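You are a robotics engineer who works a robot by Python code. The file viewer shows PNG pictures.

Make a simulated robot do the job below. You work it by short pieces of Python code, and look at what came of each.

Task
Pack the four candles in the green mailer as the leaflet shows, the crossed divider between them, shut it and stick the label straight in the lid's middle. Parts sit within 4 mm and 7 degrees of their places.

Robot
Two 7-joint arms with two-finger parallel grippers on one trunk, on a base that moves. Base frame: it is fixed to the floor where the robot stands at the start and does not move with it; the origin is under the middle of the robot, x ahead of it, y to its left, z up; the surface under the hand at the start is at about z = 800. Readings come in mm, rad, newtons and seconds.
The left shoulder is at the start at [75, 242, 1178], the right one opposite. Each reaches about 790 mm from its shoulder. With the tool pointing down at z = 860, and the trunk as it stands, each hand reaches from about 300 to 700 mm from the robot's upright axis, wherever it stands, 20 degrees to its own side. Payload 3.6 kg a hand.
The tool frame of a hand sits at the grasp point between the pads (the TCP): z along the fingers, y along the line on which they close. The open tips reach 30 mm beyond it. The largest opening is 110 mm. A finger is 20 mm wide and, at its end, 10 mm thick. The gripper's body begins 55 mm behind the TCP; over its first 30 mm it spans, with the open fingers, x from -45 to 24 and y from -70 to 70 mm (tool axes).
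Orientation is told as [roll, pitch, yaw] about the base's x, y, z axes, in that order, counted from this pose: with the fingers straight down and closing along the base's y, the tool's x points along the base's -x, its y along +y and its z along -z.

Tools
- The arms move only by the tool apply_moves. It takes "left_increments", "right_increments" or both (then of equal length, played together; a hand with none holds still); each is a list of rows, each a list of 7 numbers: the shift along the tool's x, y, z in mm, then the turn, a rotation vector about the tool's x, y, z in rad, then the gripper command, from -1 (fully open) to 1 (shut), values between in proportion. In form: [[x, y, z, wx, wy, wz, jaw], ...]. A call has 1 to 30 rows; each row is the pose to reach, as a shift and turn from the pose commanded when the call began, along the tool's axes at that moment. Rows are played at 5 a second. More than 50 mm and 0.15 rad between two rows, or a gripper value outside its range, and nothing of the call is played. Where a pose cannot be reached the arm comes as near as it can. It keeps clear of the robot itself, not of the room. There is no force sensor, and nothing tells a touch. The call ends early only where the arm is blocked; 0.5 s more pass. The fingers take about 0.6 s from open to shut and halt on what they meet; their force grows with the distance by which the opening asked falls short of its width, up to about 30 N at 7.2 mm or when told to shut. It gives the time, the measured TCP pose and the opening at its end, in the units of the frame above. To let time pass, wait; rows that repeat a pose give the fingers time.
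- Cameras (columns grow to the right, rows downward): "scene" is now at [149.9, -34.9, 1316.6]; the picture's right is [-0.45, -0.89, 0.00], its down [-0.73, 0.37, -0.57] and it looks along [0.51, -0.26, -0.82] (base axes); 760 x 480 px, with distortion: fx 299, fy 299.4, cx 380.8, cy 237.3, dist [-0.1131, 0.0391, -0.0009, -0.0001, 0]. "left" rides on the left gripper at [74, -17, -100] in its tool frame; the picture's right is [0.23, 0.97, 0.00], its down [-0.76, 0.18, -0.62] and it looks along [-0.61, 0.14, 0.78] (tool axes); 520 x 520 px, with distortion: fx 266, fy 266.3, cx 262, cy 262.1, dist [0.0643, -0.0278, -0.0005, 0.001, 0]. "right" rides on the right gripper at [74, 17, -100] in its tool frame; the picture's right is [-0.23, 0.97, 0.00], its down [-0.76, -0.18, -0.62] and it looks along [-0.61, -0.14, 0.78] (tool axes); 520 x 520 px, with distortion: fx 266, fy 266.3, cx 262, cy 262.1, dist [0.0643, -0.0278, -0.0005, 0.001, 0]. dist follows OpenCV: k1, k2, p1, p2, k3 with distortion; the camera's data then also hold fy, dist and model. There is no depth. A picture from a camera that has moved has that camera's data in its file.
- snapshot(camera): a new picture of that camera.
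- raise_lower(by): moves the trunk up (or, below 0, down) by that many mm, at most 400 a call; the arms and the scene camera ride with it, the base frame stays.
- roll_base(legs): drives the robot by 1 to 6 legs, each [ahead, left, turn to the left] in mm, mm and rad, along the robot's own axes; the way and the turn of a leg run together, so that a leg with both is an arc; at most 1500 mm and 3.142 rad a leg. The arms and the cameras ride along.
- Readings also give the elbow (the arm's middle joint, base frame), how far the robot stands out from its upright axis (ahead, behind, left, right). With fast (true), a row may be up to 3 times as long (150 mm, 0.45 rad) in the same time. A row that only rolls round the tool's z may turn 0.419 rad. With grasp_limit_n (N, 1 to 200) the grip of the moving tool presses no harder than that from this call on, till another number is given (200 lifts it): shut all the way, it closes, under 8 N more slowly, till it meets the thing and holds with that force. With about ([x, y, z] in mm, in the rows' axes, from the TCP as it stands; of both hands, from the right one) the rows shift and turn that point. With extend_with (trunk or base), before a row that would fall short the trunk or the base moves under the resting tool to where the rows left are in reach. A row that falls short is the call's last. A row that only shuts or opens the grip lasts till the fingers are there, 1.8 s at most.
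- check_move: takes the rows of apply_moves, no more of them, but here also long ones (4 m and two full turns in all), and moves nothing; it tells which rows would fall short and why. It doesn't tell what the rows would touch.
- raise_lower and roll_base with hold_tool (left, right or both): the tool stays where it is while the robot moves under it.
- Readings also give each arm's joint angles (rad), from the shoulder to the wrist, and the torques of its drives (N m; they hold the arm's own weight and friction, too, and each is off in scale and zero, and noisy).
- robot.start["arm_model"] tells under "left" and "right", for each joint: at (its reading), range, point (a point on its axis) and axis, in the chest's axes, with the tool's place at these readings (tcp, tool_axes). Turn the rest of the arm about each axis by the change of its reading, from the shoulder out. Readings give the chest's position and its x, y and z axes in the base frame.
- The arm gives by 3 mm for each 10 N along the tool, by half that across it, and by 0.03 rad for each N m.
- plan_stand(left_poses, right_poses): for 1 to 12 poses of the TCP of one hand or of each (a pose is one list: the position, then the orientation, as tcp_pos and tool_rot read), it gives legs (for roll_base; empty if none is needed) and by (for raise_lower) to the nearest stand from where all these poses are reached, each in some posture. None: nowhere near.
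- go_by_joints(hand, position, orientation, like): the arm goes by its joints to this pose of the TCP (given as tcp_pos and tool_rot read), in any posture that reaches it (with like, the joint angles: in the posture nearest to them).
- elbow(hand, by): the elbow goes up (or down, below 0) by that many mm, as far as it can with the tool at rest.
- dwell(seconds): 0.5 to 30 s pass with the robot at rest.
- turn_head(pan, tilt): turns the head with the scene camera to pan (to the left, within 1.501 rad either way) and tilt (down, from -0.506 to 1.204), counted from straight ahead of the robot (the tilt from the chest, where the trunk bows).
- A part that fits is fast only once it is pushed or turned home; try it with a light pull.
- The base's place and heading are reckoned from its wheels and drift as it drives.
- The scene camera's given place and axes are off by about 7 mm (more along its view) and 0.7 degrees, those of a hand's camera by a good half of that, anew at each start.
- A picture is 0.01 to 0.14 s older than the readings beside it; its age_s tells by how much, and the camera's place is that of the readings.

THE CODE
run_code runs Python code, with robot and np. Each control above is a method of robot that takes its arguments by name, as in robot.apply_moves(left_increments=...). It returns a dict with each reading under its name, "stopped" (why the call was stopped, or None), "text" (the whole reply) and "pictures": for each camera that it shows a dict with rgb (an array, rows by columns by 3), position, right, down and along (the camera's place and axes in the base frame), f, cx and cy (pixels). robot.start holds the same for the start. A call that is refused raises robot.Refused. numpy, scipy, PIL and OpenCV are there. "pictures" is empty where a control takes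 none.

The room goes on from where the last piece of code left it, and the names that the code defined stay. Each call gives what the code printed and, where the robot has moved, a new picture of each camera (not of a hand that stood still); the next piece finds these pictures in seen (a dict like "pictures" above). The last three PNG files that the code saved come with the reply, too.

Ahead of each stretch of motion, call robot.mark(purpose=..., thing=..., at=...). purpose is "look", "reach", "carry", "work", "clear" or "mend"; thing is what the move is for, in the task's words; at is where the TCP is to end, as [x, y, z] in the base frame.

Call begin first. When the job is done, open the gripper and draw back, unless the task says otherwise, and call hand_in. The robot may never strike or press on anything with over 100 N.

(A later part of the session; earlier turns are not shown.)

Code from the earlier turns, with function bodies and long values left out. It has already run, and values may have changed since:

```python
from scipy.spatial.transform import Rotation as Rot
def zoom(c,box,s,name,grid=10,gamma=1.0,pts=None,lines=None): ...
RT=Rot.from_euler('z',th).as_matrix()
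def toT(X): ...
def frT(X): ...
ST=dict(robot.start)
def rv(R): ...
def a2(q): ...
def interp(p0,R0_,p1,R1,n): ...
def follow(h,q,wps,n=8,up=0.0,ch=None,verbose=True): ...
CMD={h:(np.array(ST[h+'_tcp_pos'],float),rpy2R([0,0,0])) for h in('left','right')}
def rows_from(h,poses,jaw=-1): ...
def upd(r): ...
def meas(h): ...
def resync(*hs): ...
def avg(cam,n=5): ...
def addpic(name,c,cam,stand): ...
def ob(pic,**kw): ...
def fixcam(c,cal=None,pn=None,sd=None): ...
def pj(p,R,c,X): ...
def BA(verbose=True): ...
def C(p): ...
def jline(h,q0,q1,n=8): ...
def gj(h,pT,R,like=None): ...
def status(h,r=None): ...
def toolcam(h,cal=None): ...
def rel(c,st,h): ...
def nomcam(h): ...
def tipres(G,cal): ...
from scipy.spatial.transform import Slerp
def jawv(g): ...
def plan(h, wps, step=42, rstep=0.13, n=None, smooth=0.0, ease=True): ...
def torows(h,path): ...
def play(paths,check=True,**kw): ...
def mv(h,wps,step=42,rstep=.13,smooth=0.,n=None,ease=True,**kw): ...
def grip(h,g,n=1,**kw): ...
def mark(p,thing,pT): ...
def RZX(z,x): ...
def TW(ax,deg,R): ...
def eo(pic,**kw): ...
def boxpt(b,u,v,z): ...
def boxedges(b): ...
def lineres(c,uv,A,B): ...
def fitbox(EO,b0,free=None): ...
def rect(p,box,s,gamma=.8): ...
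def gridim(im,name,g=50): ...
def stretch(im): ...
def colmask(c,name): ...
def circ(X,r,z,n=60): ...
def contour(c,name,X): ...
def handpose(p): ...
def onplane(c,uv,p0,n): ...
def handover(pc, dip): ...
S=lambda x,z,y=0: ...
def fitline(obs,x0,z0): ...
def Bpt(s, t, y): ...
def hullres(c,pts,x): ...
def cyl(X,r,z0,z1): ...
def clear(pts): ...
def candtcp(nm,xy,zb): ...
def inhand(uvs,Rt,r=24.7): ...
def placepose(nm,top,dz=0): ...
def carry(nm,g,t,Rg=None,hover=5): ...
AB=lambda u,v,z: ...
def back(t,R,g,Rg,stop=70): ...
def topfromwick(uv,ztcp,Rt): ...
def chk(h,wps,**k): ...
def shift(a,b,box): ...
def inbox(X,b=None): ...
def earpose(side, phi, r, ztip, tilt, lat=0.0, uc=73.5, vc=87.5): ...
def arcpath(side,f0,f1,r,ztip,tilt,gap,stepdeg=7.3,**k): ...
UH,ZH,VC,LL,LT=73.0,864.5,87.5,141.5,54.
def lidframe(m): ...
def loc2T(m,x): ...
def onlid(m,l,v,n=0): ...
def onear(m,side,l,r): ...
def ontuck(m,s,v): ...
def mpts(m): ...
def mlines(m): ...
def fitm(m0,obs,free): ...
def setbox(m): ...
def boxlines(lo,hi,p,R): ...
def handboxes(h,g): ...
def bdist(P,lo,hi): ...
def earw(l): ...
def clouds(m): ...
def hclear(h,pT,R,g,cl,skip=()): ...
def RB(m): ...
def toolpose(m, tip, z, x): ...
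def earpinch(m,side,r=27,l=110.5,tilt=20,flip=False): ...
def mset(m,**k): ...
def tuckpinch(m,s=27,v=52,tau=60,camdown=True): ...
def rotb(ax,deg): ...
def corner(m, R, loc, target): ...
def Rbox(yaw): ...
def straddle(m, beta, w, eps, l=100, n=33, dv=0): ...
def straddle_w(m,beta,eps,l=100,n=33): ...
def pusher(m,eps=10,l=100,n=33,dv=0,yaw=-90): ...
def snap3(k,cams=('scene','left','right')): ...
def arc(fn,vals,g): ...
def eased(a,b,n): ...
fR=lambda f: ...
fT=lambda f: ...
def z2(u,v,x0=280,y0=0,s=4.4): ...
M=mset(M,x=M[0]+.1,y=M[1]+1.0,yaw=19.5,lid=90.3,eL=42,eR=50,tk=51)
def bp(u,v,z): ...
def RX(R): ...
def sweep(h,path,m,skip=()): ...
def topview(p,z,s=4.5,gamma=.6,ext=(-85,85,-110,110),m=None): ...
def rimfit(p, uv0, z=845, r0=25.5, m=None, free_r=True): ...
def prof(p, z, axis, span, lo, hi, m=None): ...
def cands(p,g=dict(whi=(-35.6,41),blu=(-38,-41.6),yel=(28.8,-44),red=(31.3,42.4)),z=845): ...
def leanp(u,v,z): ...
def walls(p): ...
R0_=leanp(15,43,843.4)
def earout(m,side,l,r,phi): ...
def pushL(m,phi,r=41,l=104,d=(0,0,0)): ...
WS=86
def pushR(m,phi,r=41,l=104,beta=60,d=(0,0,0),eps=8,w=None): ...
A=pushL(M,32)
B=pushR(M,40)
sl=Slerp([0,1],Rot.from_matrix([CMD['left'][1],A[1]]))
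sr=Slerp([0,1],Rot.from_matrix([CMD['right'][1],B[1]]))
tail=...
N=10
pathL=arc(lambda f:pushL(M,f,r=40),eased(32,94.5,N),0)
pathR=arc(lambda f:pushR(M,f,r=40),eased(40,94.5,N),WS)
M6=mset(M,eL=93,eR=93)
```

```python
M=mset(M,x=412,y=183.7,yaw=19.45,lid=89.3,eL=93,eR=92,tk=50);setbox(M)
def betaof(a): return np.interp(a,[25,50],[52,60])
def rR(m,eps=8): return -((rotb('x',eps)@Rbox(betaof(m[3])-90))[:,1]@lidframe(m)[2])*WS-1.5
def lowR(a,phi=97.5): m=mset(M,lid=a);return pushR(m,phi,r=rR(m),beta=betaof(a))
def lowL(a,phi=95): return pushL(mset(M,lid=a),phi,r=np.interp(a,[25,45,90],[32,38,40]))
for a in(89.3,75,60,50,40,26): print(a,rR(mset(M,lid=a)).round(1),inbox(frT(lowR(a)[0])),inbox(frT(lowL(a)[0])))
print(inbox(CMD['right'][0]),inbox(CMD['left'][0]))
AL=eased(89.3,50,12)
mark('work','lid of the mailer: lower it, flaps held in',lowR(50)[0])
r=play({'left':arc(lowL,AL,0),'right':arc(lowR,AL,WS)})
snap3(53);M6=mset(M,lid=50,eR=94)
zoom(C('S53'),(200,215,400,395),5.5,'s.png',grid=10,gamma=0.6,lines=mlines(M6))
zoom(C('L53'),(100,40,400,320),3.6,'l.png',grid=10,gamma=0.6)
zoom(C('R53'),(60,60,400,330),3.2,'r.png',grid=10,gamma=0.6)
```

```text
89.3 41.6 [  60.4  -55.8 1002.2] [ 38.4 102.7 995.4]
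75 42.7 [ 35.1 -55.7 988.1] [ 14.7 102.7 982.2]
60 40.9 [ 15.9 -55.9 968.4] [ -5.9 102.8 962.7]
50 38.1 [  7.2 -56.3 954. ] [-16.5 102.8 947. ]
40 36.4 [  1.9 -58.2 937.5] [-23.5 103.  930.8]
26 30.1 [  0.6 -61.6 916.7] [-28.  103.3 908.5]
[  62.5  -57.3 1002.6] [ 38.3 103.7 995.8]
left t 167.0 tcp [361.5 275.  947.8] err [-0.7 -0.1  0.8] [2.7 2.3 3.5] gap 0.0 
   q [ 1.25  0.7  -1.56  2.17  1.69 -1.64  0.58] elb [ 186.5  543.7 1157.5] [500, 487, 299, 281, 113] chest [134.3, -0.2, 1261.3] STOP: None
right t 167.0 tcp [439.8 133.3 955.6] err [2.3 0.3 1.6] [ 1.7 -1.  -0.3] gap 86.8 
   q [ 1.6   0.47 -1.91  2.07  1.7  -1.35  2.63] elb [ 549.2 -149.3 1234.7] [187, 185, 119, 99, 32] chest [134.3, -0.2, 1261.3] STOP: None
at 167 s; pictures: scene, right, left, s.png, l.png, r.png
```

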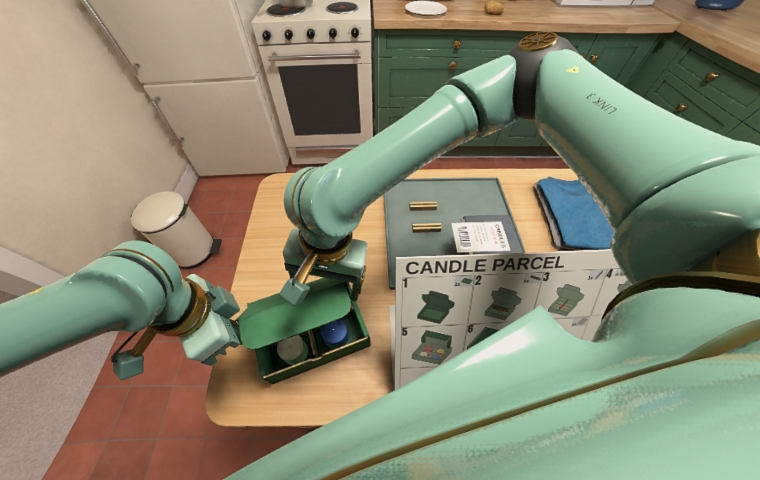

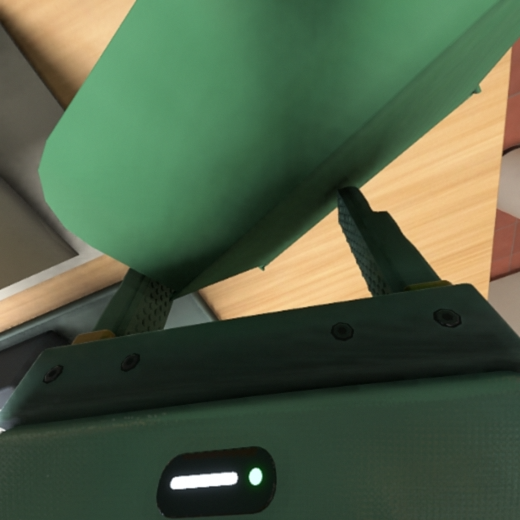

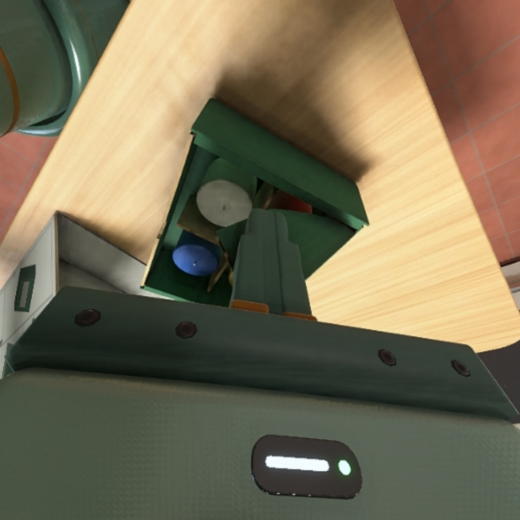

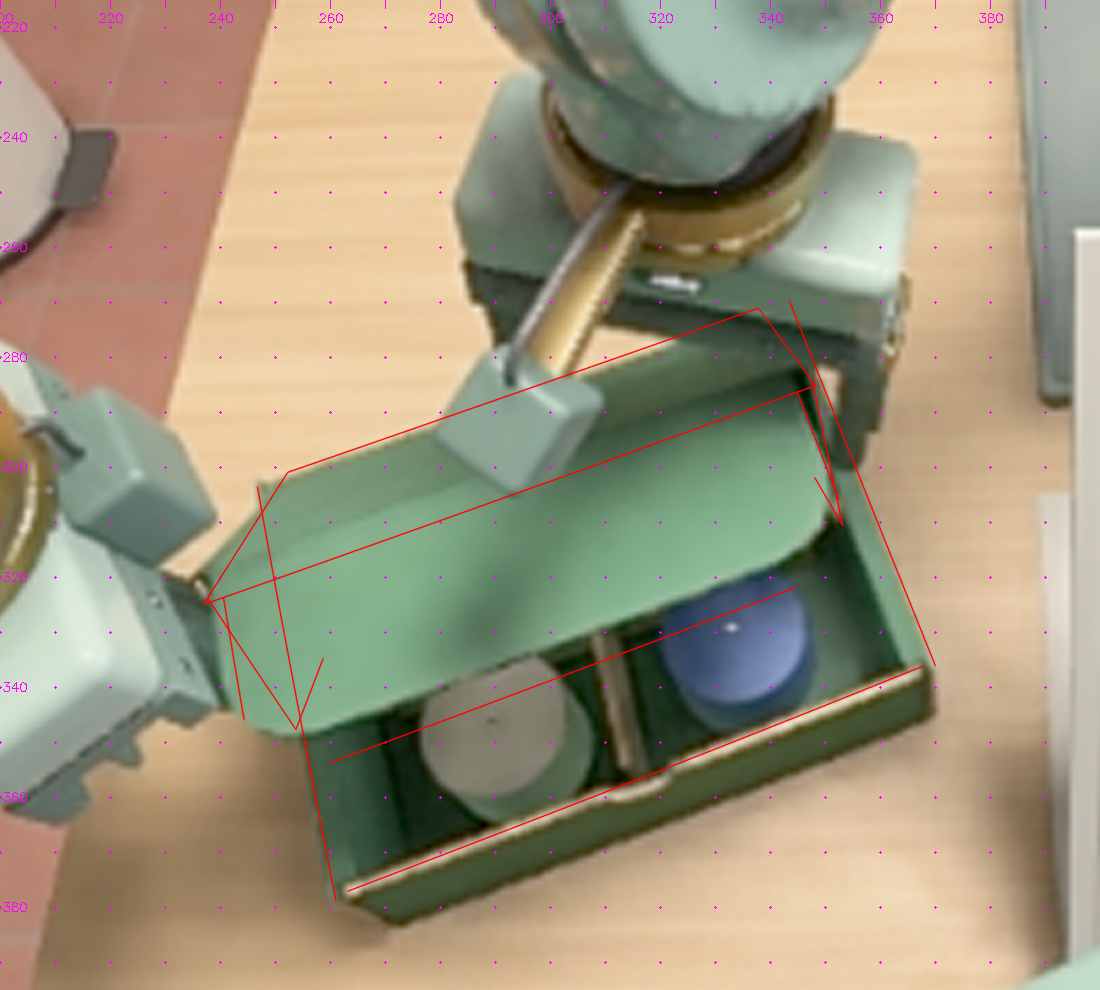

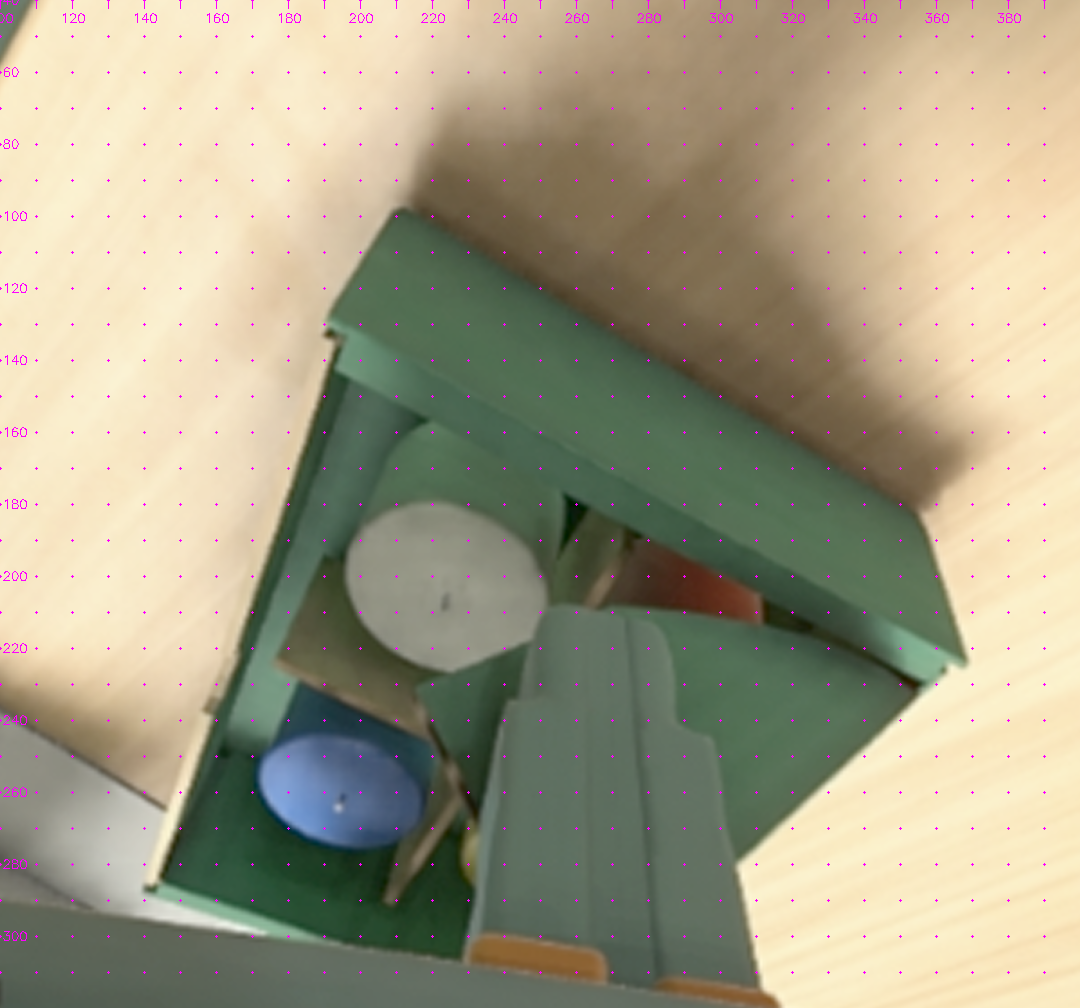

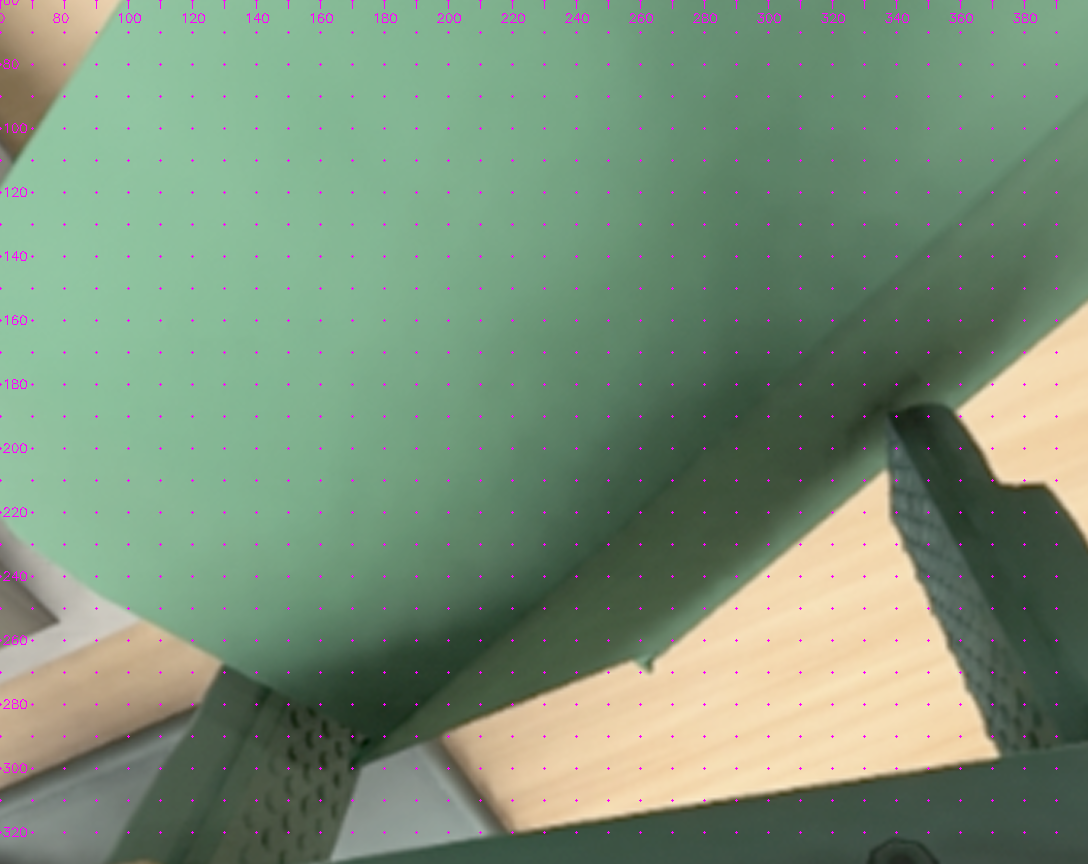

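```python
M7=fitm(M6,{'S53':dict(wFL=(263,376.7),wFR=(368,336),lidL=(236,320),tip=[(280,340.7),(320,325.3)],crT=[(260,311.5),(320,291)])},[0,1,2,3,6])
fitm(M7,{'L53':dict(earL=(216.5,231.5),eLt=[(228,259)],wFL=(192.5,134),wFR=(142,286),oBL=(368,224),oL=[(270,170)],hL=(355,233),crL=[(310,275)])},[0,1,2,3,4])
zoom(C('S53'),(330,270,380,345),14,'s.png',grid=10,gamma=0.5)
zoom(C('S53'),(330,270,380,345),14,'r.png',grid=10,gamma=0.5,lines=mlines(mset(M7,eR=94)))
```

```text
x y yaw lid earL earR tuck [412.4 183.   19.1  52.7  93.   94.   50.1] rms 0.23 []
x y yaw lid earL earR tuck [409.7 184.1  19.4  52.1  95.   94.   50.1] rms 1.15 [(('L53', 'hL'), 1.7), (('L53', 'hL'), 2.1), (('L53', 'crL'), -2.0)]
at 167 s; pictures: s.png, r.png
```

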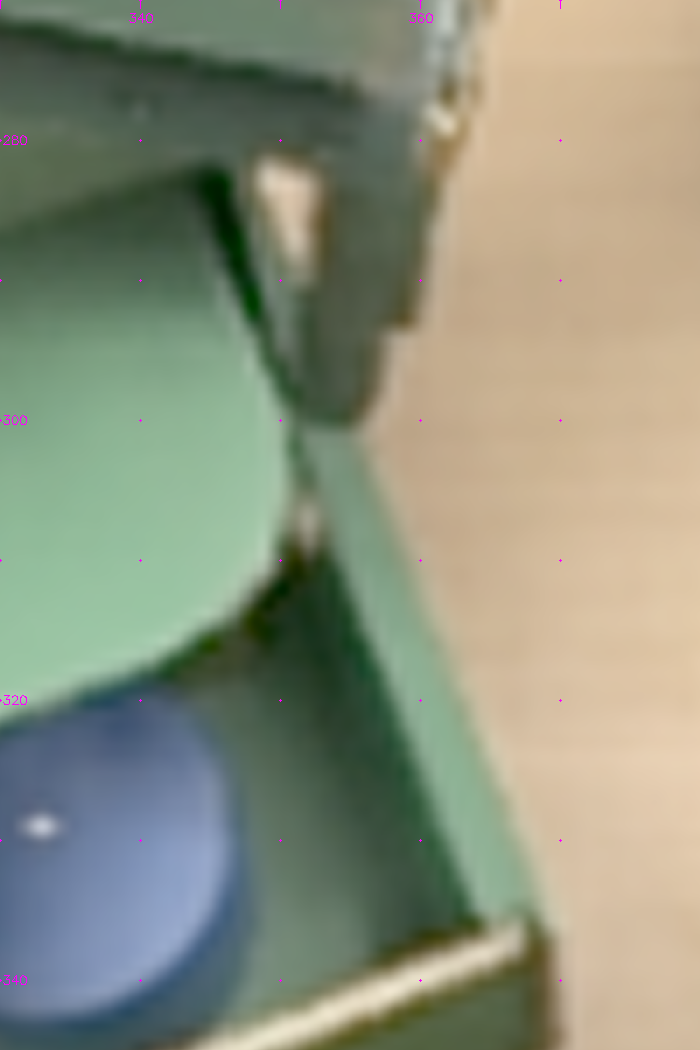

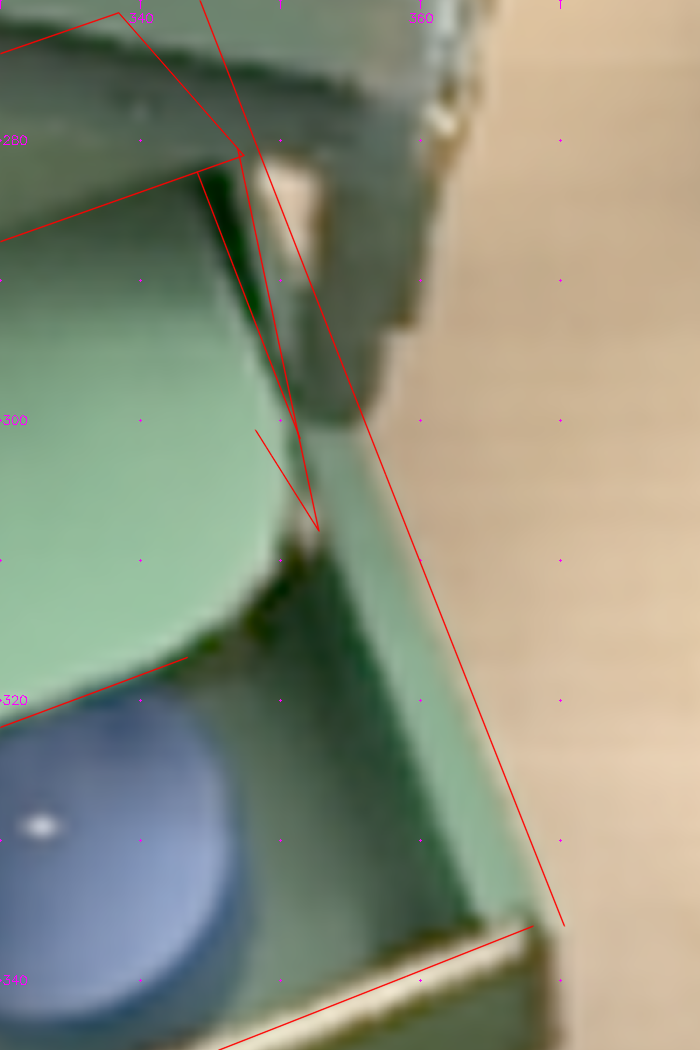

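```python
lR2=lambda a:lowR(a,np.interp(a,[31,39],[94.3,97.5]));lL2=lambda a:lowL(a,np.interp(a,[31,39],[91,95]))
AL=eased(50,24.5,10)
mark('work','lid of the mailer: lower it, flaps inside the walls',lR2(24.5)[0])
r=play({'left':arc(lL2,AL,0),'right':arc(lR2,AL,WS)})
snap3(54);M6=mset(M,lid=26,eR=91,eL=91)
zoom(C('S54'),(200,235,400,415),5.5,'s.png',grid=10,gamma=0.6,lines=mlines(M6))
zoom(C('L54'),(100,40,420,320),3.4,'l.png',grid=10,gamma=0.6)
```

```text
left t 169.2 tcp [348.5 273.2 907.8] err [-1.6 -0.7  1.9] [4.1 2.1 1.7] gap 0.0 
   q [ 1.14  0.71 -1.59  2.14  1.55 -1.58  0.54] elb [ 174.8  541.2 1134.3] [500, 484, 294, 277, 120] chest [132.4, 0.5, 1260.4] STOP: None
right t 169.2 tcp [433.9 123.7 917.6] err [ 0.1 -0.3  2.9] [ 5.5 -1.6  4.4] gap 86.7 
   q [ 1.51  0.48 -1.95  2.05  1.57 -1.3   2.76] elb [ 546.3 -153.6 1206. ] [169, 157, 82, 81, 11] chest [132.4, 0.5, 1260.4] STOP: None
at 169 s; pictures: scene, right, left, s.png, l.png
```

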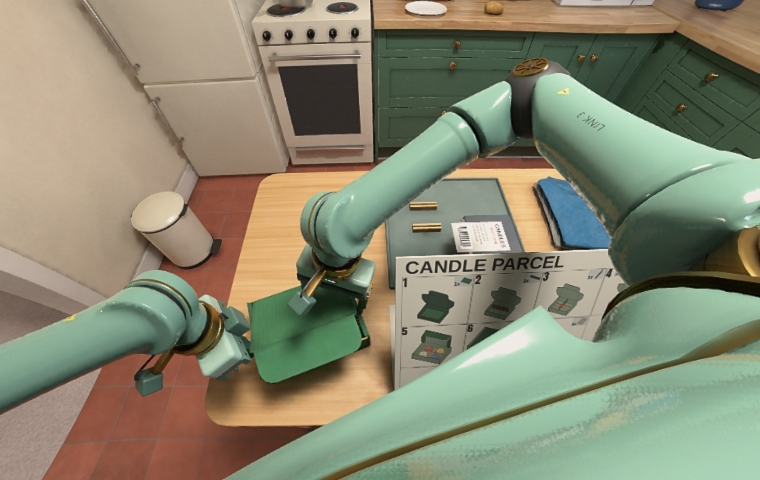

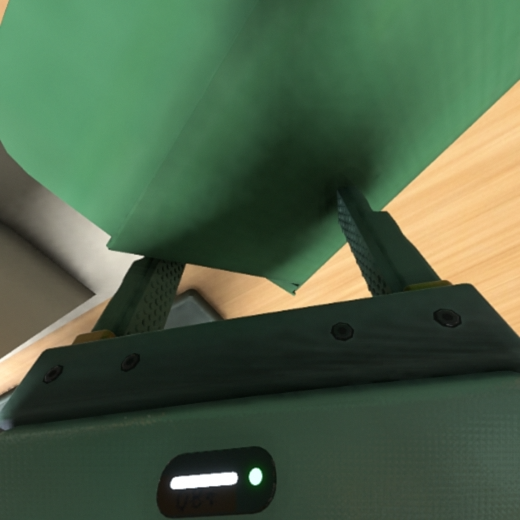

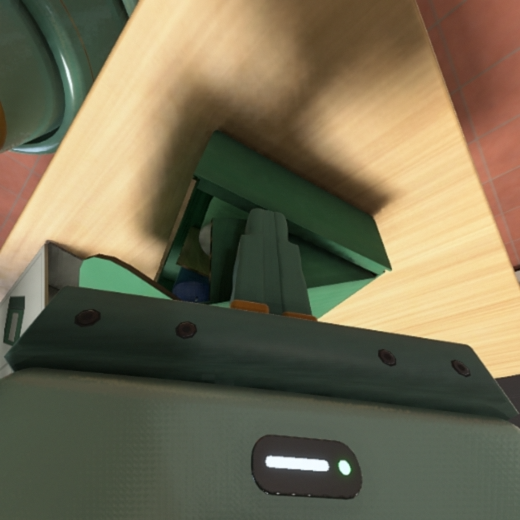

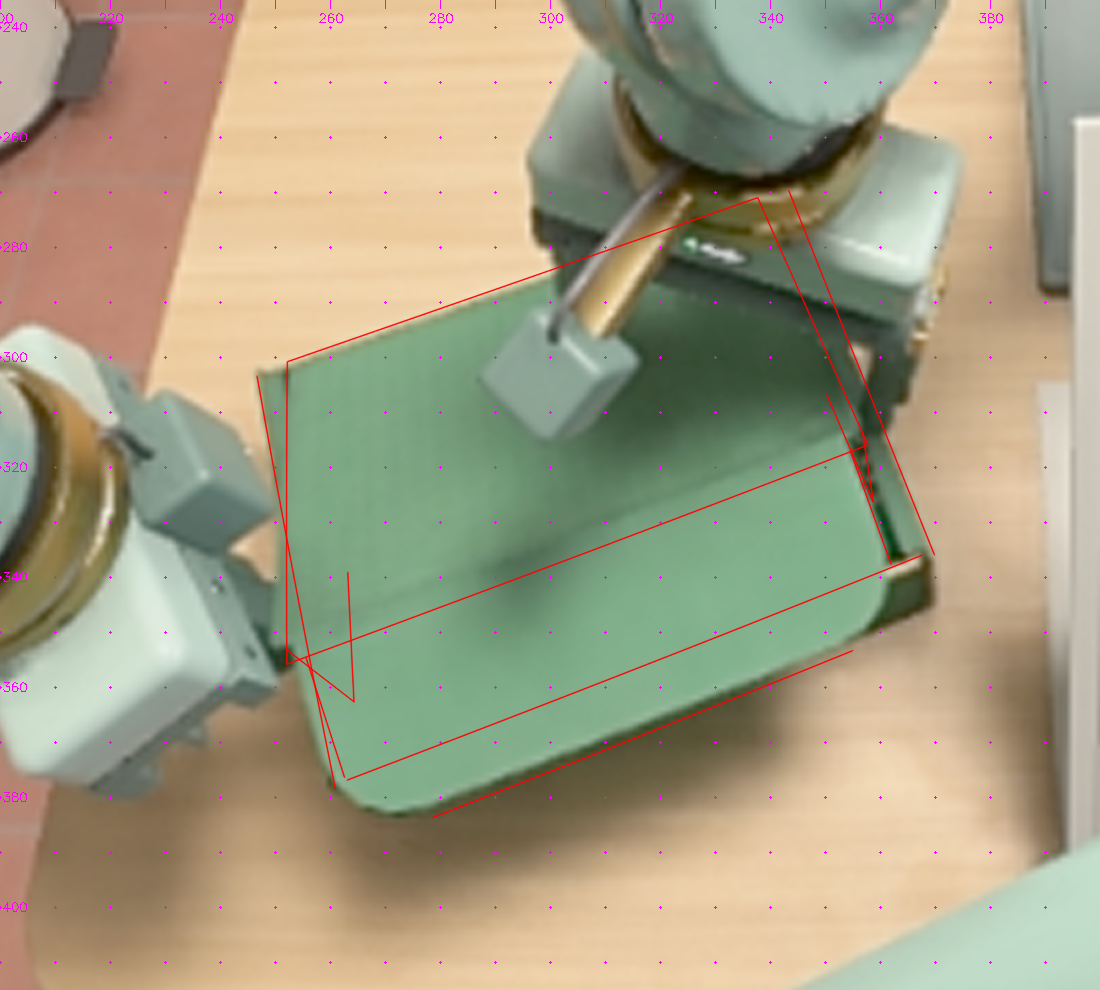

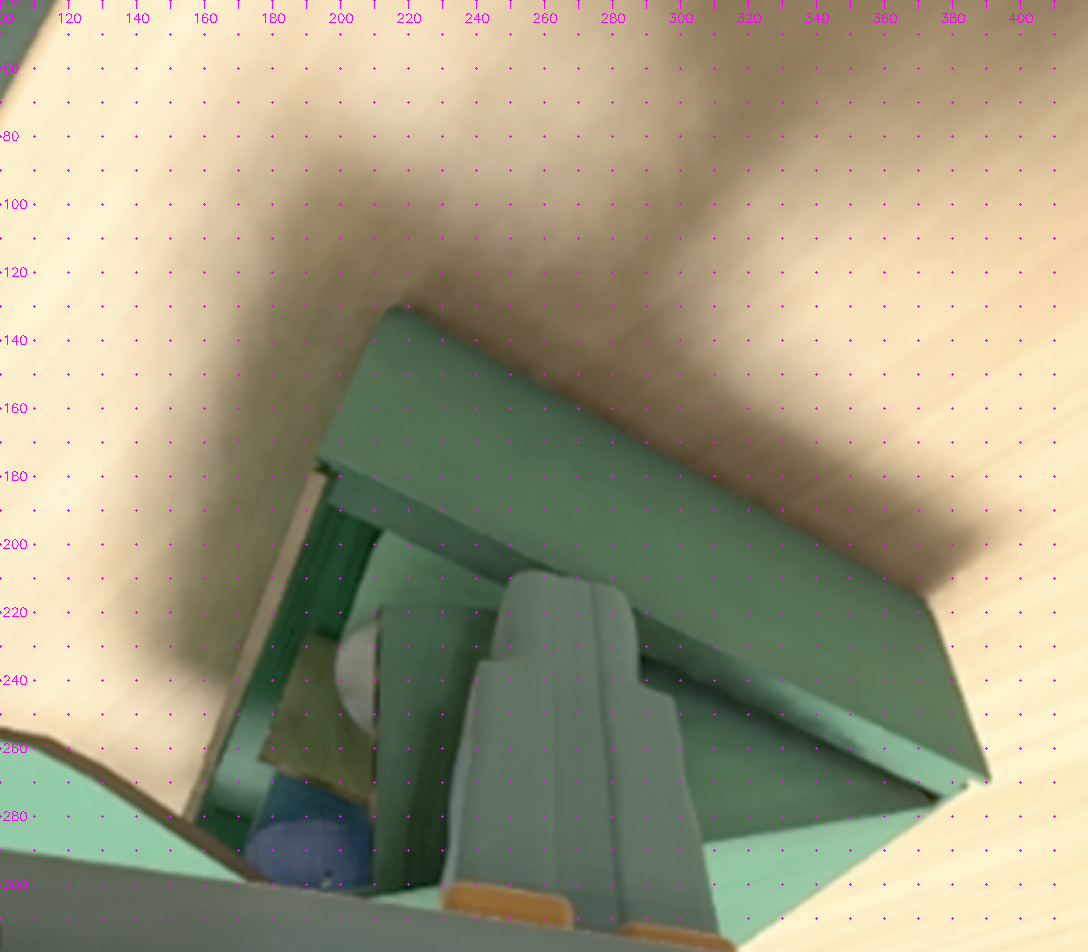

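```python
M7=fitm(M6,{'S54':dict(wFR=(368,336.3),lidL=(250,352),tip=[(290,377.5),(340,357.3)],crT=[(270,345),(330,322.5)],hinge=[(260,298.5),(290,288)],oR=[(366,329)]),
  'L54':dict(oFL=(193.5,175),oBL=(391,268.5),earL=(211.5,218.5),front=[(160,268)])},[0,1,2,3,4,6])
M=mset(M7,eR=90,eL=90);setbox(M)
def handpts(h,pT,R,g):
    P=[]
    for lo,hi in handboxes(h,g).values():
        gr=np.stack(np.meshgrid(*[np.linspace(a,b,max(2,int((b-a)/12)+2)) for a,b in zip(lo,hi)]),-1).reshape(-1,3);P.append(gr)
    return np.concatenate(P)@(RT.T@R).T+pT
RF=rotb('x',-10)@rotb('y',-19)@Rbox(-90)
def tuckout(m,s,v,th):
    f=np.radians(th);return onlid(m,LL+s*np.cos(f)+1.5*np.sin(f),v,s*np.sin(f)-1.5*np.cos(f))
def pushT(m,th,s=41,v=12,d=(0,0,0)): return corner(m,RF,(0,9.5,30),tuckout(m,s,v,th)+d)
rp={'right':handpts('right',toT(CMD['right'][0]),CMD['right'][1],WS)}
for a,th in((M[3],40),(M[3],50),(M[3],75),(M[3],104),(25,104),(20,104),(18,104)):
    m=mset(M,lid=a,tk=max(th,50));cl=clouds(m);cl.update(rp);P=pushT(m,th)
    print(round(a),th,tuckout(m,41,12,th),ontuck(m,54,0),hclear('left',*P,0,cl,('earL','earR')))
print(inbox(CMD['right'][0]+CMD['right'][1]@[10,WS/2,30]),inbox(meas('right')[0]+meas('right')[1]@[10,WS/2,30]))
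```

```text
x y yaw lid earL earR tuck [411.7 184.4  19.3  28.6  89.6  91.   43.2] rms 1.79 [(('L54', 'oBL'), -2.6), (('L54', 'earL'), 6.7)]
29 40 [-91.7  12.  925.7] [-101.5    0.   912.6] {'lid': (38.8, 'tipP'), 'tuck': (6.9, 'tipP'), 'walls': (65.5, 'tipP'), 'leaf': (124.6, 'motor'), 'right': (20.5, 'body')}
29 50 [-89.9  12.  918.8] [-101.5    0.   912.6] {'lid': (38.3, 'fP'), 'tuck': (0.1, 'tipP'), 'walls': (58.4, 'tipP'), 'leaf': (122.5, 'motor'), 'right': (19.0, 'body')}
29 75 [-80.6  12.  903.7] [-88.5   0.  893.2] {'lid': (30.7, 'fP'), 'tuck': (0.3, 'tipP'), 'walls': (41.1, 'tipP'), 'leaf': (117.0, 'motor'), 'right': (12.8, 'body')}
29 104 [-63.  12. 893.] [-64.8   0.  880.1] {'lid': (17.6, 'fP'), 'tuck': (0.2, 'tipP'), 'walls': (25.4, 'tipN'), 'leaf': (111.9, 'motor'), 'right': (4.4, 'body')}
25 104 [-64.5  12.  884.3] [-65.5   0.  871.3] {'lid': (15.4, 'fP'), 'tuck': (0.1, 'tipP'), 'walls': (17.7, 'tipN'), 'leaf': (110.0, 'motor'), 'right': (8.3, 'body')}
20 104 [-65.7  12.  872.3] [-65.6   0.  859.2] {'lid': (12.3, 'fP'), 'tuck': (-0.1, 'tipP'), 'walls': (6.7, 'tipN'), 'leaf': (107.4, 'motor'), 'right': (13.5, 'body')}
18 104 [-65.9  12.  867.4] [-65.3   0.  854.4] {'lid': (11.0, 'fP'), 'tuck': (-0.1, 'tipP'), 'walls': (2.5, 'tipP'), 'leaf': (106.5, 'motor'), 'right': (15.4, 'body')}
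[ 19.4 -20.5 890.6] [ 19.3 -20.6 893.7]
at 169 s; pictures: none, as the robot has not moved
```

```python
M=mset(M,x=412,y=184,yaw=19.3,lid=28,tk=48);setbox(M)
RF=rotb('x',-13)@rotb('y',-19)@Rbox(-90)
def pushT(m,th,s=41,v=25,d=(0,0,0)): return corner(m,RF,(0,9.5,30),tuckout(m,s,v,th)+d)
A=pushT(M,33)
pl,Rl=CMD['left'];sl=Slerp([0,1],Rot.from_matrix([Rl,A[1]]))
pathL=plan('left',[(toT(pl)+bp(-3,14,4)-bp(0,0,0),Rl,0),(bp(-70,128,958),sl(.5).as_matrix(),0),(A[0]+bp(-6,30,16)-bp(0,0,0),A[1],0),(A[0],A[1],0)],smooth=.3,n=9)
pathL=[(pl+frT(bp(0,4,0)-bp(0,0,0)),Rl,0)]+pathL
pr,Rr=CMD['right'];pathR=[(pr-Rr[:,1]*2.5,Rr,WS+5),(pr-Rr[:,1]*5,Rr,WS+10)]
sweep('left',pathL,M)
for a,th in((28,50),(26,80),(24,104),(18,104)):
    m=mset(M,lid=a,tk=th);cl=clouds(m);cl.update(rp);print(a,th,hclear('left',*pushT(m,th),0,cl,('earL','earR')))
ful=pathL+arc(lambda t:pushT(mset(M,lid=28-4*t),48+56*t),np.linspace(0,1,6),0)
print(robot.check_move(left_increments=torows('left',ful))['text'])
```

```text
left 10 rows {'lid': (9.1, 'fN', 0), 'tuck': (10.2, 'tipP', 9), 'earL': (2.6, 'tipN', 0), 'earR': (112.0, 'tipP', 9), 'walls': (15.6, 'tipN', 0), 'leaf': (136.9, 'tipN', 9)}
28 50 {'lid': (38.1, 'fP'), 'tuck': (-0.0, 'tipP'), 'walls': (56.4, 'tipP'), 'leaf': (136.2, 'tipN'), 'right': (29.0, 'body')}
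26 80 {'lid': (28.0, 'fP'), 'tuck': (0.5, 'tipP'), 'walls': (31.3, 'tipP'), 'leaf': (130.7, 'motor'), 'right': (26.8, 'body')}
24 104 {'lid': (14.7, 'fP'), 'tuck': (0.1, 'tipP'), 'walls': (15.0, 'tipN'), 'leaf': (126.0, 'motor'), 'right': (25.3, 'body')}
18 104 {'lid': (11.0, 'fP'), 'tuck': (-0.2, 'tipP'), 'walls': (1.8, 'tipP'), 'leaf': (123.1, 'motor'), 'right': (30.1, 'body')}
left hand would fall short: row 6, 7, 8, 9, 10, 11, 12, 13, 14, 15, 16 (row 6: joint 4 at its end (1 is at the shoulder); short by 28.0 mm and 0.07 rad; the last pose is in reach with the trunk moved by 50.0 mm; with extend_with the robot looks for a place from which the rows are in reach)
at 169 s; pictures: scene
```

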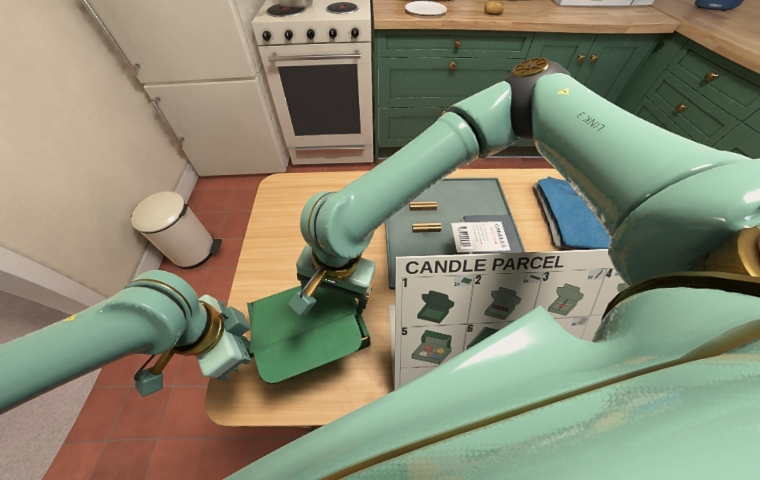

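```python
def pushT(m,th,s=41,v=25,d=(0,0,0),side=13):
    lean=np.interp(th-m[3],[5,25,55,80,87],[-3,-1,6,14,17])
    return corner(m,rotb('x',-side)@rotb('y',-lean)@Rbox(-90),(0,9.5,30),tuckout(m,s,v,th)+d)
A=pushT(M,35)
sl=Slerp([0,1],Rot.from_matrix([Rl,A[1]]))
pathL=plan('left',[(toT(pl)+bp(-3,14,4)-bp(0,0,0),Rl,0),(bp(-62,125,956),sl(.5).as_matrix(),0),(A[0]+bp(0,34,10)-bp(0,0,0),A[1],0),(A[0],A[1],0)],smooth=.3,n=8)
pathL=[(pl+frT(bp(0,4,0)-bp(0,0,0)),Rl,0)]+pathL
sweep('left',pathL,M)
WP=[]
for a,th in((28,50),(27,65),(26,80),(24,104),(21,104),(18.5,104)):
    m=mset(M,lid=a,tk=th);cl=clouds(m);cl.update(rp);WP.append(pushT(m,th));print(a,th,hclear('left',*WP[-1],0,cl,('earL','earR')))
follow('left',np.array(ST['left_joint angles']),[(toT(p),R) for p,R,g in pathL[2::2]]+WP)
print(robot.check_move(left_increments=torows('left',pathL+[(frT(p),R,0) for p,R in WP]))['text'])
```

```text
left 9 rows {'lid': (9.1, 'fN', 0), 'tuck': (8.0, 'tipP', 4), 'earL': (2.6, 'tipN', 0), 'earR': (111.6, 'tipP', 8), 'walls': (15.6, 'tipN', 0), 'leaf': (139.2, 'tipN', 8)}
28 50 {'lid': (32.2, 'fP'), 'tuck': (0.3, 'tipP'), 'walls': (55.8, 'tipP'), 'leaf': (138.2, 'tipN'), 'right': (13.8, 'motor')}
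27 65 {'lid': (28.0, 'fP'), 'tuck': (0.4, 'tipP'), 'walls': (42.9, 'tipP'), 'leaf': (136.5, 'motor'), 'right': (15.8, 'motor')}
26 80 {'lid': (22.3, 'fP'), 'tuck': (0.4, 'tipP'), 'walls': (31.5, 'tipP'), 'leaf': (133.6, 'motor'), 'right': (17.9, 'motor')}
24 104 {'lid': (11.8, 'fP'), 'tuck': (0.0, 'tipP'), 'walls': (16.2, 'tipN'), 'leaf': (127.9, 'motor'), 'right': (21.9, 'motor')}
21 104 {'lid': (10.6, 'fP'), 'tuck': (-0.1, 'tipP'), 'walls': (9.1, 'tipN'), 'leaf': (126.0, 'motor'), 'right': (26.3, 'body')}
18.5 104 {'lid': (9.7, 'fP'), 'tuck': (-0.1, 'tipP'), 'walls': (3.3, 'tipP'), 'leaf': (124.4, 'motor'), 'right': (28.1, 'body')}
  [327.2 283.7 933.3] [ 1.18  0.8  -1.57  2.25  1.61 -1.59  0.48] elb [ 152.8  554.5 1148.6] [501, 508, 317, 298, 147] min 296 err 0.0
  [305.5 254.6 960.3] [ 1.23  0.76 -1.58  2.37  1.67 -1.64  0.52] elb [ 165.7  551.7 1155.7] [501, 499, 309, 285, 159] min 309 err 0.0
  [298.9 202.1 963.7] [ 1.23  0.59 -1.61  2.38  1.65 -1.68  0.63] elb [ 208.2  522.  1143.8] [495, 451, 270, 244, 158] min 270 err 0.0
  [306.3 180.7 957.1] [ 1.22  0.51 -1.63  2.33  1.63 -1.69  0.67] elb [ 226.5  503.8 1135.7] [486, 426, 247, 221, 149] min 247 err 0.0
  [307.7 181.2 946.4] [ 1.19  0.51 -1.64  2.32  1.56 -1.68  0.67] elb [ 222.6  502.5 1127.8] [485, 425, 244, 218, 149] min 244 err 0.0
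  [310.1 181.9 933.6] [ 1.15  0.51 -1.67  2.32  1.45 -1.69  0.69] elb [ 217.4  500.3 1117.5] [485, 422, 242, 216, 153] min 242 err 0.0
  [314.8 183.3 922.4] [ 1.12  0.51 -1.69  2.32  1.34 -1.7   0.71] elb [ 212.5  498.  1108.3] [484, 420, 240, 213, 157] min 240 err 0.0
  [325.  186.4 908.1] [ 1.06  0.5  -1.73  2.32  1.13 -1.74  0.77] elb [ 204.8  492.8 1093.2] [482, 414, 237, 208, 164] min 237 err 0.0
  [323.8 185.9 900.5] [ 1.04  0.5  -1.75  2.31  1.08 -1.74  0.78] elb [ 201.   490.9 1087.2] [481, 413, 235, 206, 168] min 235 err 0.0
  [323.  185.6 894.1] [ 1.02  0.5  -1.76  2.31  1.03 -1.74  0.78] elb [ 197.9  489.3 1082.5] [481, 411, 234, 205, 171] min 234 err 0.0
every row is in reach
at 169 s; pictures: scene
```

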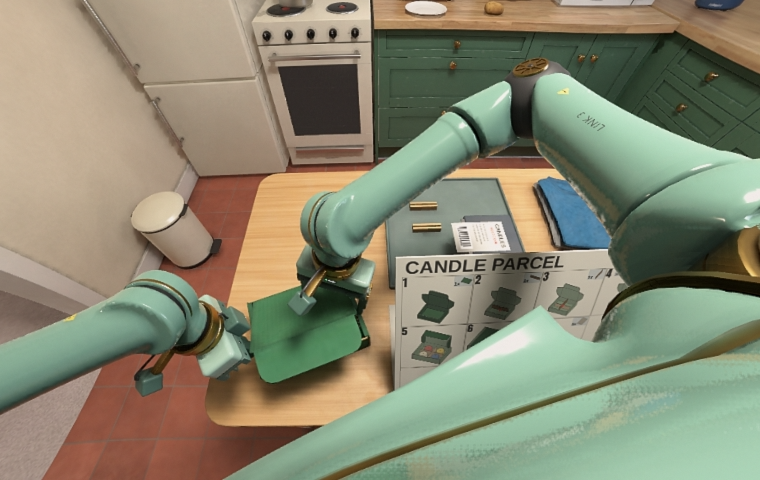

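```python
def pushT(m,th,s=41,v=25,d=(0,0,0),side=13):
    lean=np.interp(th-m[3],[5,25,55,80,87],[1,3,9,16,18])
    return corner(m,rotb('x',-side)@rotb('y',-lean)@Rbox(-90),(0,9.5,30),tuckout(m,s,v,th)+d)
A=pushT(M,35)
sl=Slerp([0,1],Rot.from_matrix([Rl,A[1]]))
pathL=plan('left',[(toT(pl)+bp(-3,14,4)-bp(0,0,0),Rl,0),(bp(-62,130,958),sl(.4).as_matrix(),0),(A[0]+bp(2,36,11)-bp(0,0,0),sl(.8).as_matrix(),0),(A[0],A[1],0)],smooth=.3,n=8)
pathL=[(pl+frT(bp(0,4,0)-bp(0,0,0)),Rl,0)]+pathL
sweep('left',pathL,M)
mark('reach','front flap of the mailer',A[0])
r=play({'left':pathL,'right':pathR})
snap3(55)
zoom(C('S55'),(200,235,400,415),5.5,'s.png',grid=10,gamma=0.6,lines=mlines(M))
zoom(C('L55'),(160,40,520,320),3,'l.png',grid=10,gamma=0.6,lines=mlines(M))
```

```text
left 9 rows {'lid': (9.1, 'fN', 0), 'tuck': (8.3, 'tipP', 8), 'earL': (2.6, 'tipN', 0), 'earR': (111.7, 'tipP', 8), 'walls': (15.6, 'tipN', 0), 'leaf': (138.8, 'tipN', 8)}
left t 171.2 tcp [304.1 179.3 957.4] err [-0.3 -0.6  0.9] [ 3.4 -0.9 -0.7] gap 0.0 
   q [ 1.2   0.5  -1.64  2.38  1.54 -1.74  0.76] elb [ 225.9  499.9 1126.8] [484, 423, 250, 223, 161] chest [132.8, 0.1, 1261.5] STOP: None
right t 171.2 tcp [432.2 120.3 917.1] err [0.1 1.  2.9] [ 6.7 -0.9  0.3] gap 97.0 
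   q [ 1.51  0.48 -1.95  2.06  1.56 -1.3   2.77] elb [ 545.7 -157.1 1205.7] [169, 156, 79, 77, 11] chest [132.8, 0.1, 1261.5] STOP: None
at 171 s; pictures: scene, right, left, s.png, l.png
```

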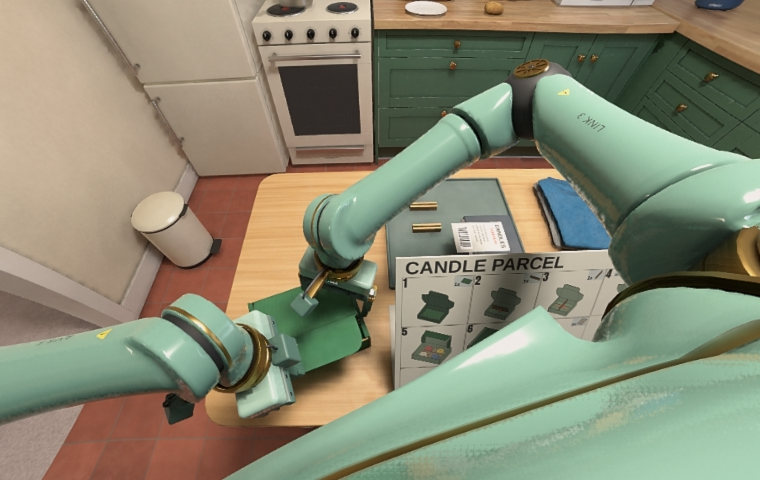

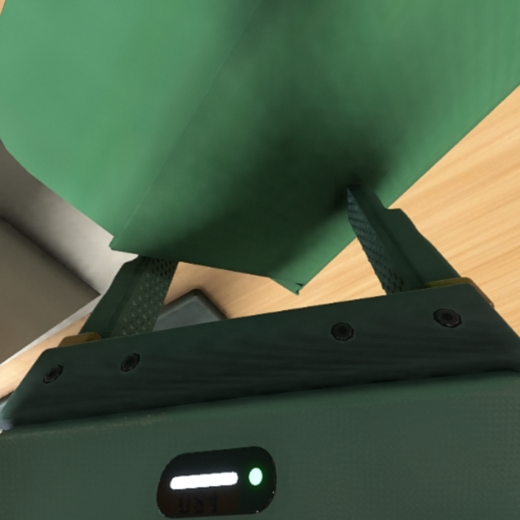

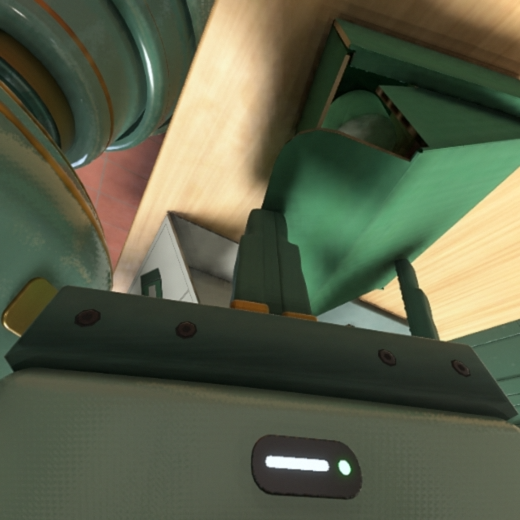

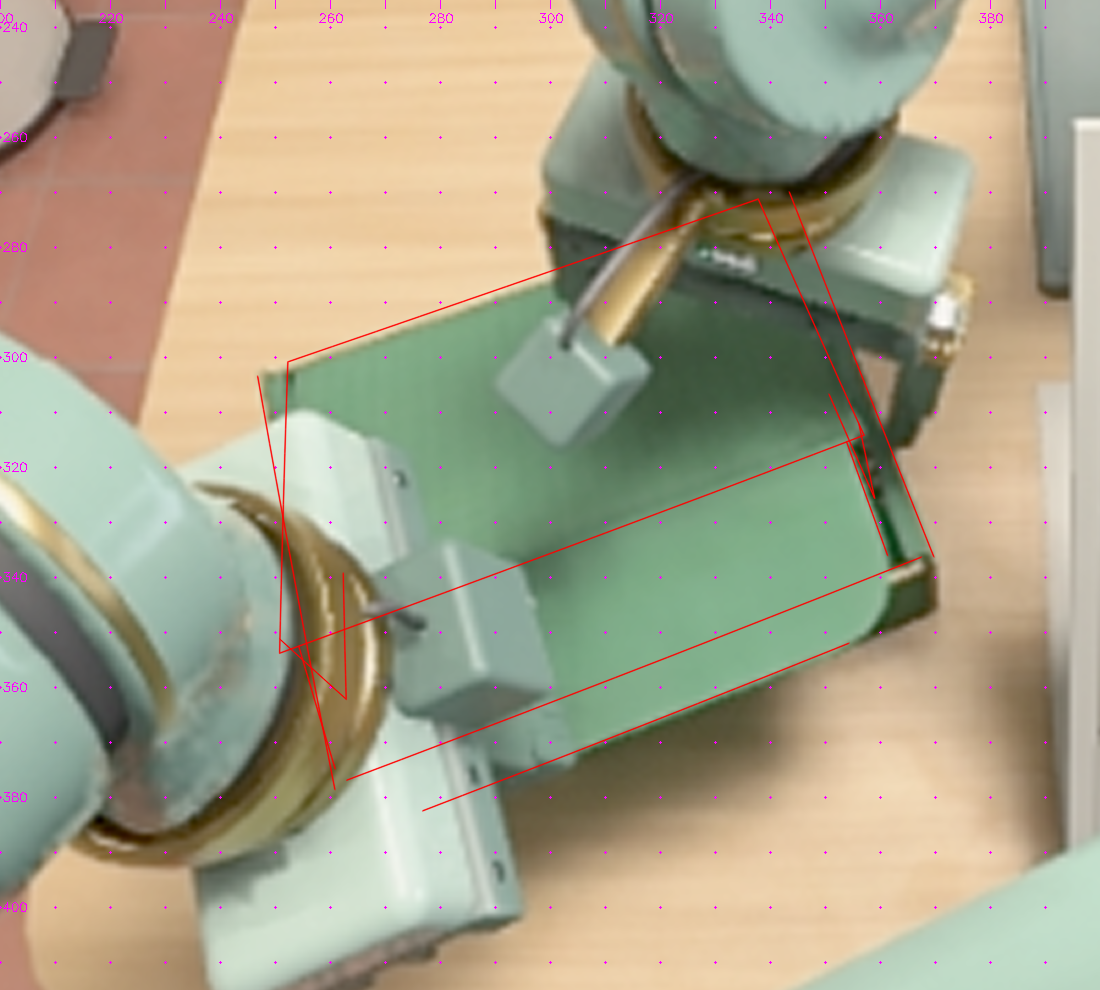

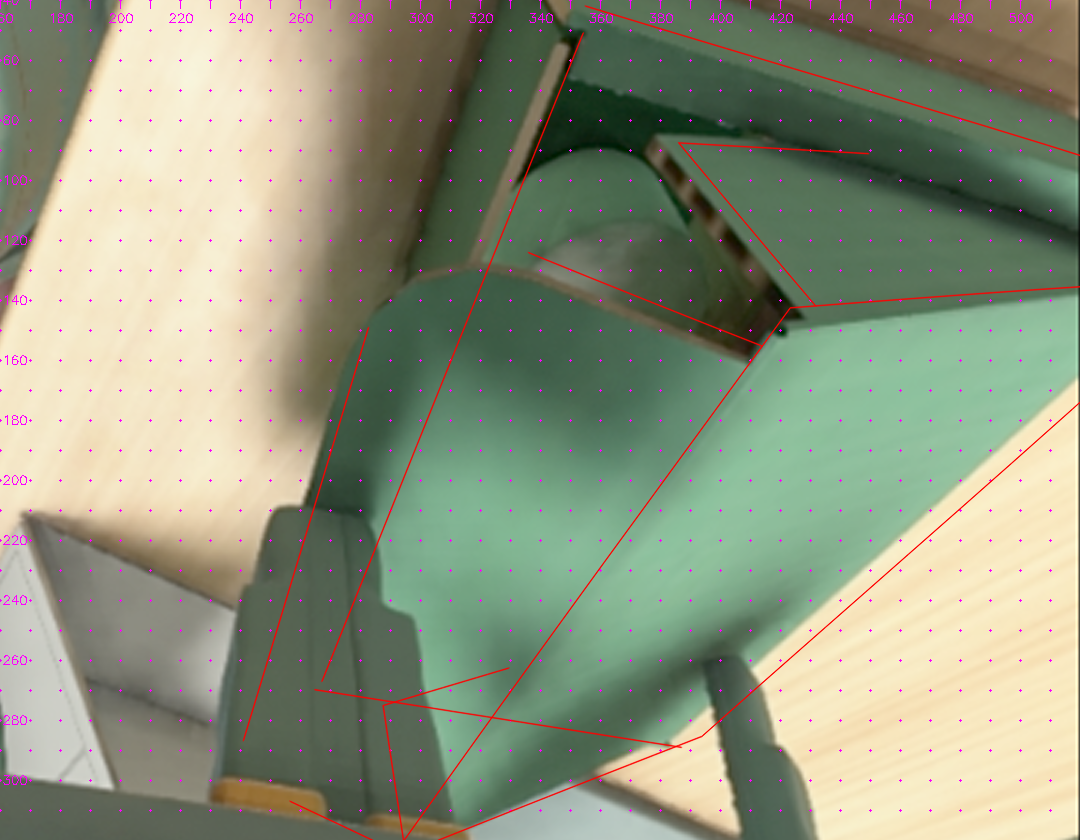

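```python
ML=fitm(M,{'L55':dict(wFL=(349,54),front=[(320,122)],lidL=(421.5,149),earL=(378,88),crL=[(510,139)],tip=[(268,185)],tuL=[(370,143)],hinge=[(470,210)])},[0,1,2,3,6])
MS=fitm(M,{'S55':dict(wFR=(368,336.7),lidR=(356.5,312.5),tip=[(310,370),(345,356)],hinge=[(260,298.7),(295,287)],oR=[(366,329)])},[0,1,2,3,6])
M=mset(M,x=(ML[0]+MS[0])/2,y=(ML[1]+MS[1])/2,yaw=19.3,lid=28);setbox(M);print(M)
pr,Rr=CMD['right'];tipR=inbox(pr+Rr@[10,48,30])
def rightat(a,a0=28):
    t=np.array([UH,0,ZH])+rotb('y',a-a0)@(tipR-[UH,0,ZH]);return toT(pr)+RB(M)@(t-tipR),Rr
print(tipR,inbox(frT(rightat(18)[0])+Rr@[10,48,30]),inbox(frT(rightat(18)[0])+Rr@[10,-58,30]))
```

```text
x y yaw lid earL earR tuck [408.3 180.7  18.3  29.4  90.   90.   48.7] rms 1.74 [(('L55', 'wFL'), -3.3), (('L55', 'earL'), 3.5), (('L55', 'earL'), 2.6), (('L55', 'hinge'), 1.7)]
x y yaw lid earL earR tuck [409.9 184.2  19.9  29.2  90.   90.   43.6] rms 0.44 []
[409.1 182.5  19.3  28.   90.   90.   48. ]
[ 22.5 -19.5 890.6] [ 18.7 -19.5 881.4] [ -46.3 -102.3  869.8]
at 171 s; pictures: none, as the robot has not moved
```

```python
M=mset(M,x=409.4,y=182.8,lid=29);setbox(M)
T_=eased(0,1,11)
pathL=arc(lambda t:pushT(mset(M,lid=29-4.3*t),36+68*t),T_,0);pathR=arc(lambda t:rightat(28-4.5*t),T_,WS+10)
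mark('work','front flap of the mailer: tuck it behind the front wall',toT(pathL[-1][0]))
r=play({'left':pathL,'right':pathR})
snap3(56);M6=mset(M,lid=24.7,tk=104)
zoom(C('S56'),(240,255,400,415),6.8,'s.png',grid=10,gamma=0.6,lines=mlines(M6))
zoom(C('L56'),(160,20,480,320),3.4,'l.png',grid=10,gamma=0.6)
```

```text
left t 173.7 tcp [320.  185.2 909.9] err [-1.8  0.3  0.7] [-0.1  6.  -2.5] gap 0.0 
   q [ 1.04  0.5  -1.74  2.35  1.1  -1.78  0.81] elb [ 203.9  490.4 1087.3] [482, 413, 240, 210, 173] chest [132.3, 0.2, 1261.5] STOP: None
right t 173.7 tcp [430.6 118.6 912.2] err [ 0.2 -0.1  2. ] [ 1.7 -3.5 -1.3] gap 96.5 
   q [ 1.5   0.48 -1.96  2.06  1.55 -1.3   2.77] elb [ 544.7 -154.5 1202.2] [167, 152, 74, 75, 13] chest [132.3, 0.2, 1261.5] STOP: None
at 174 s; pictures: scene, right, left, s.png, l.png
```

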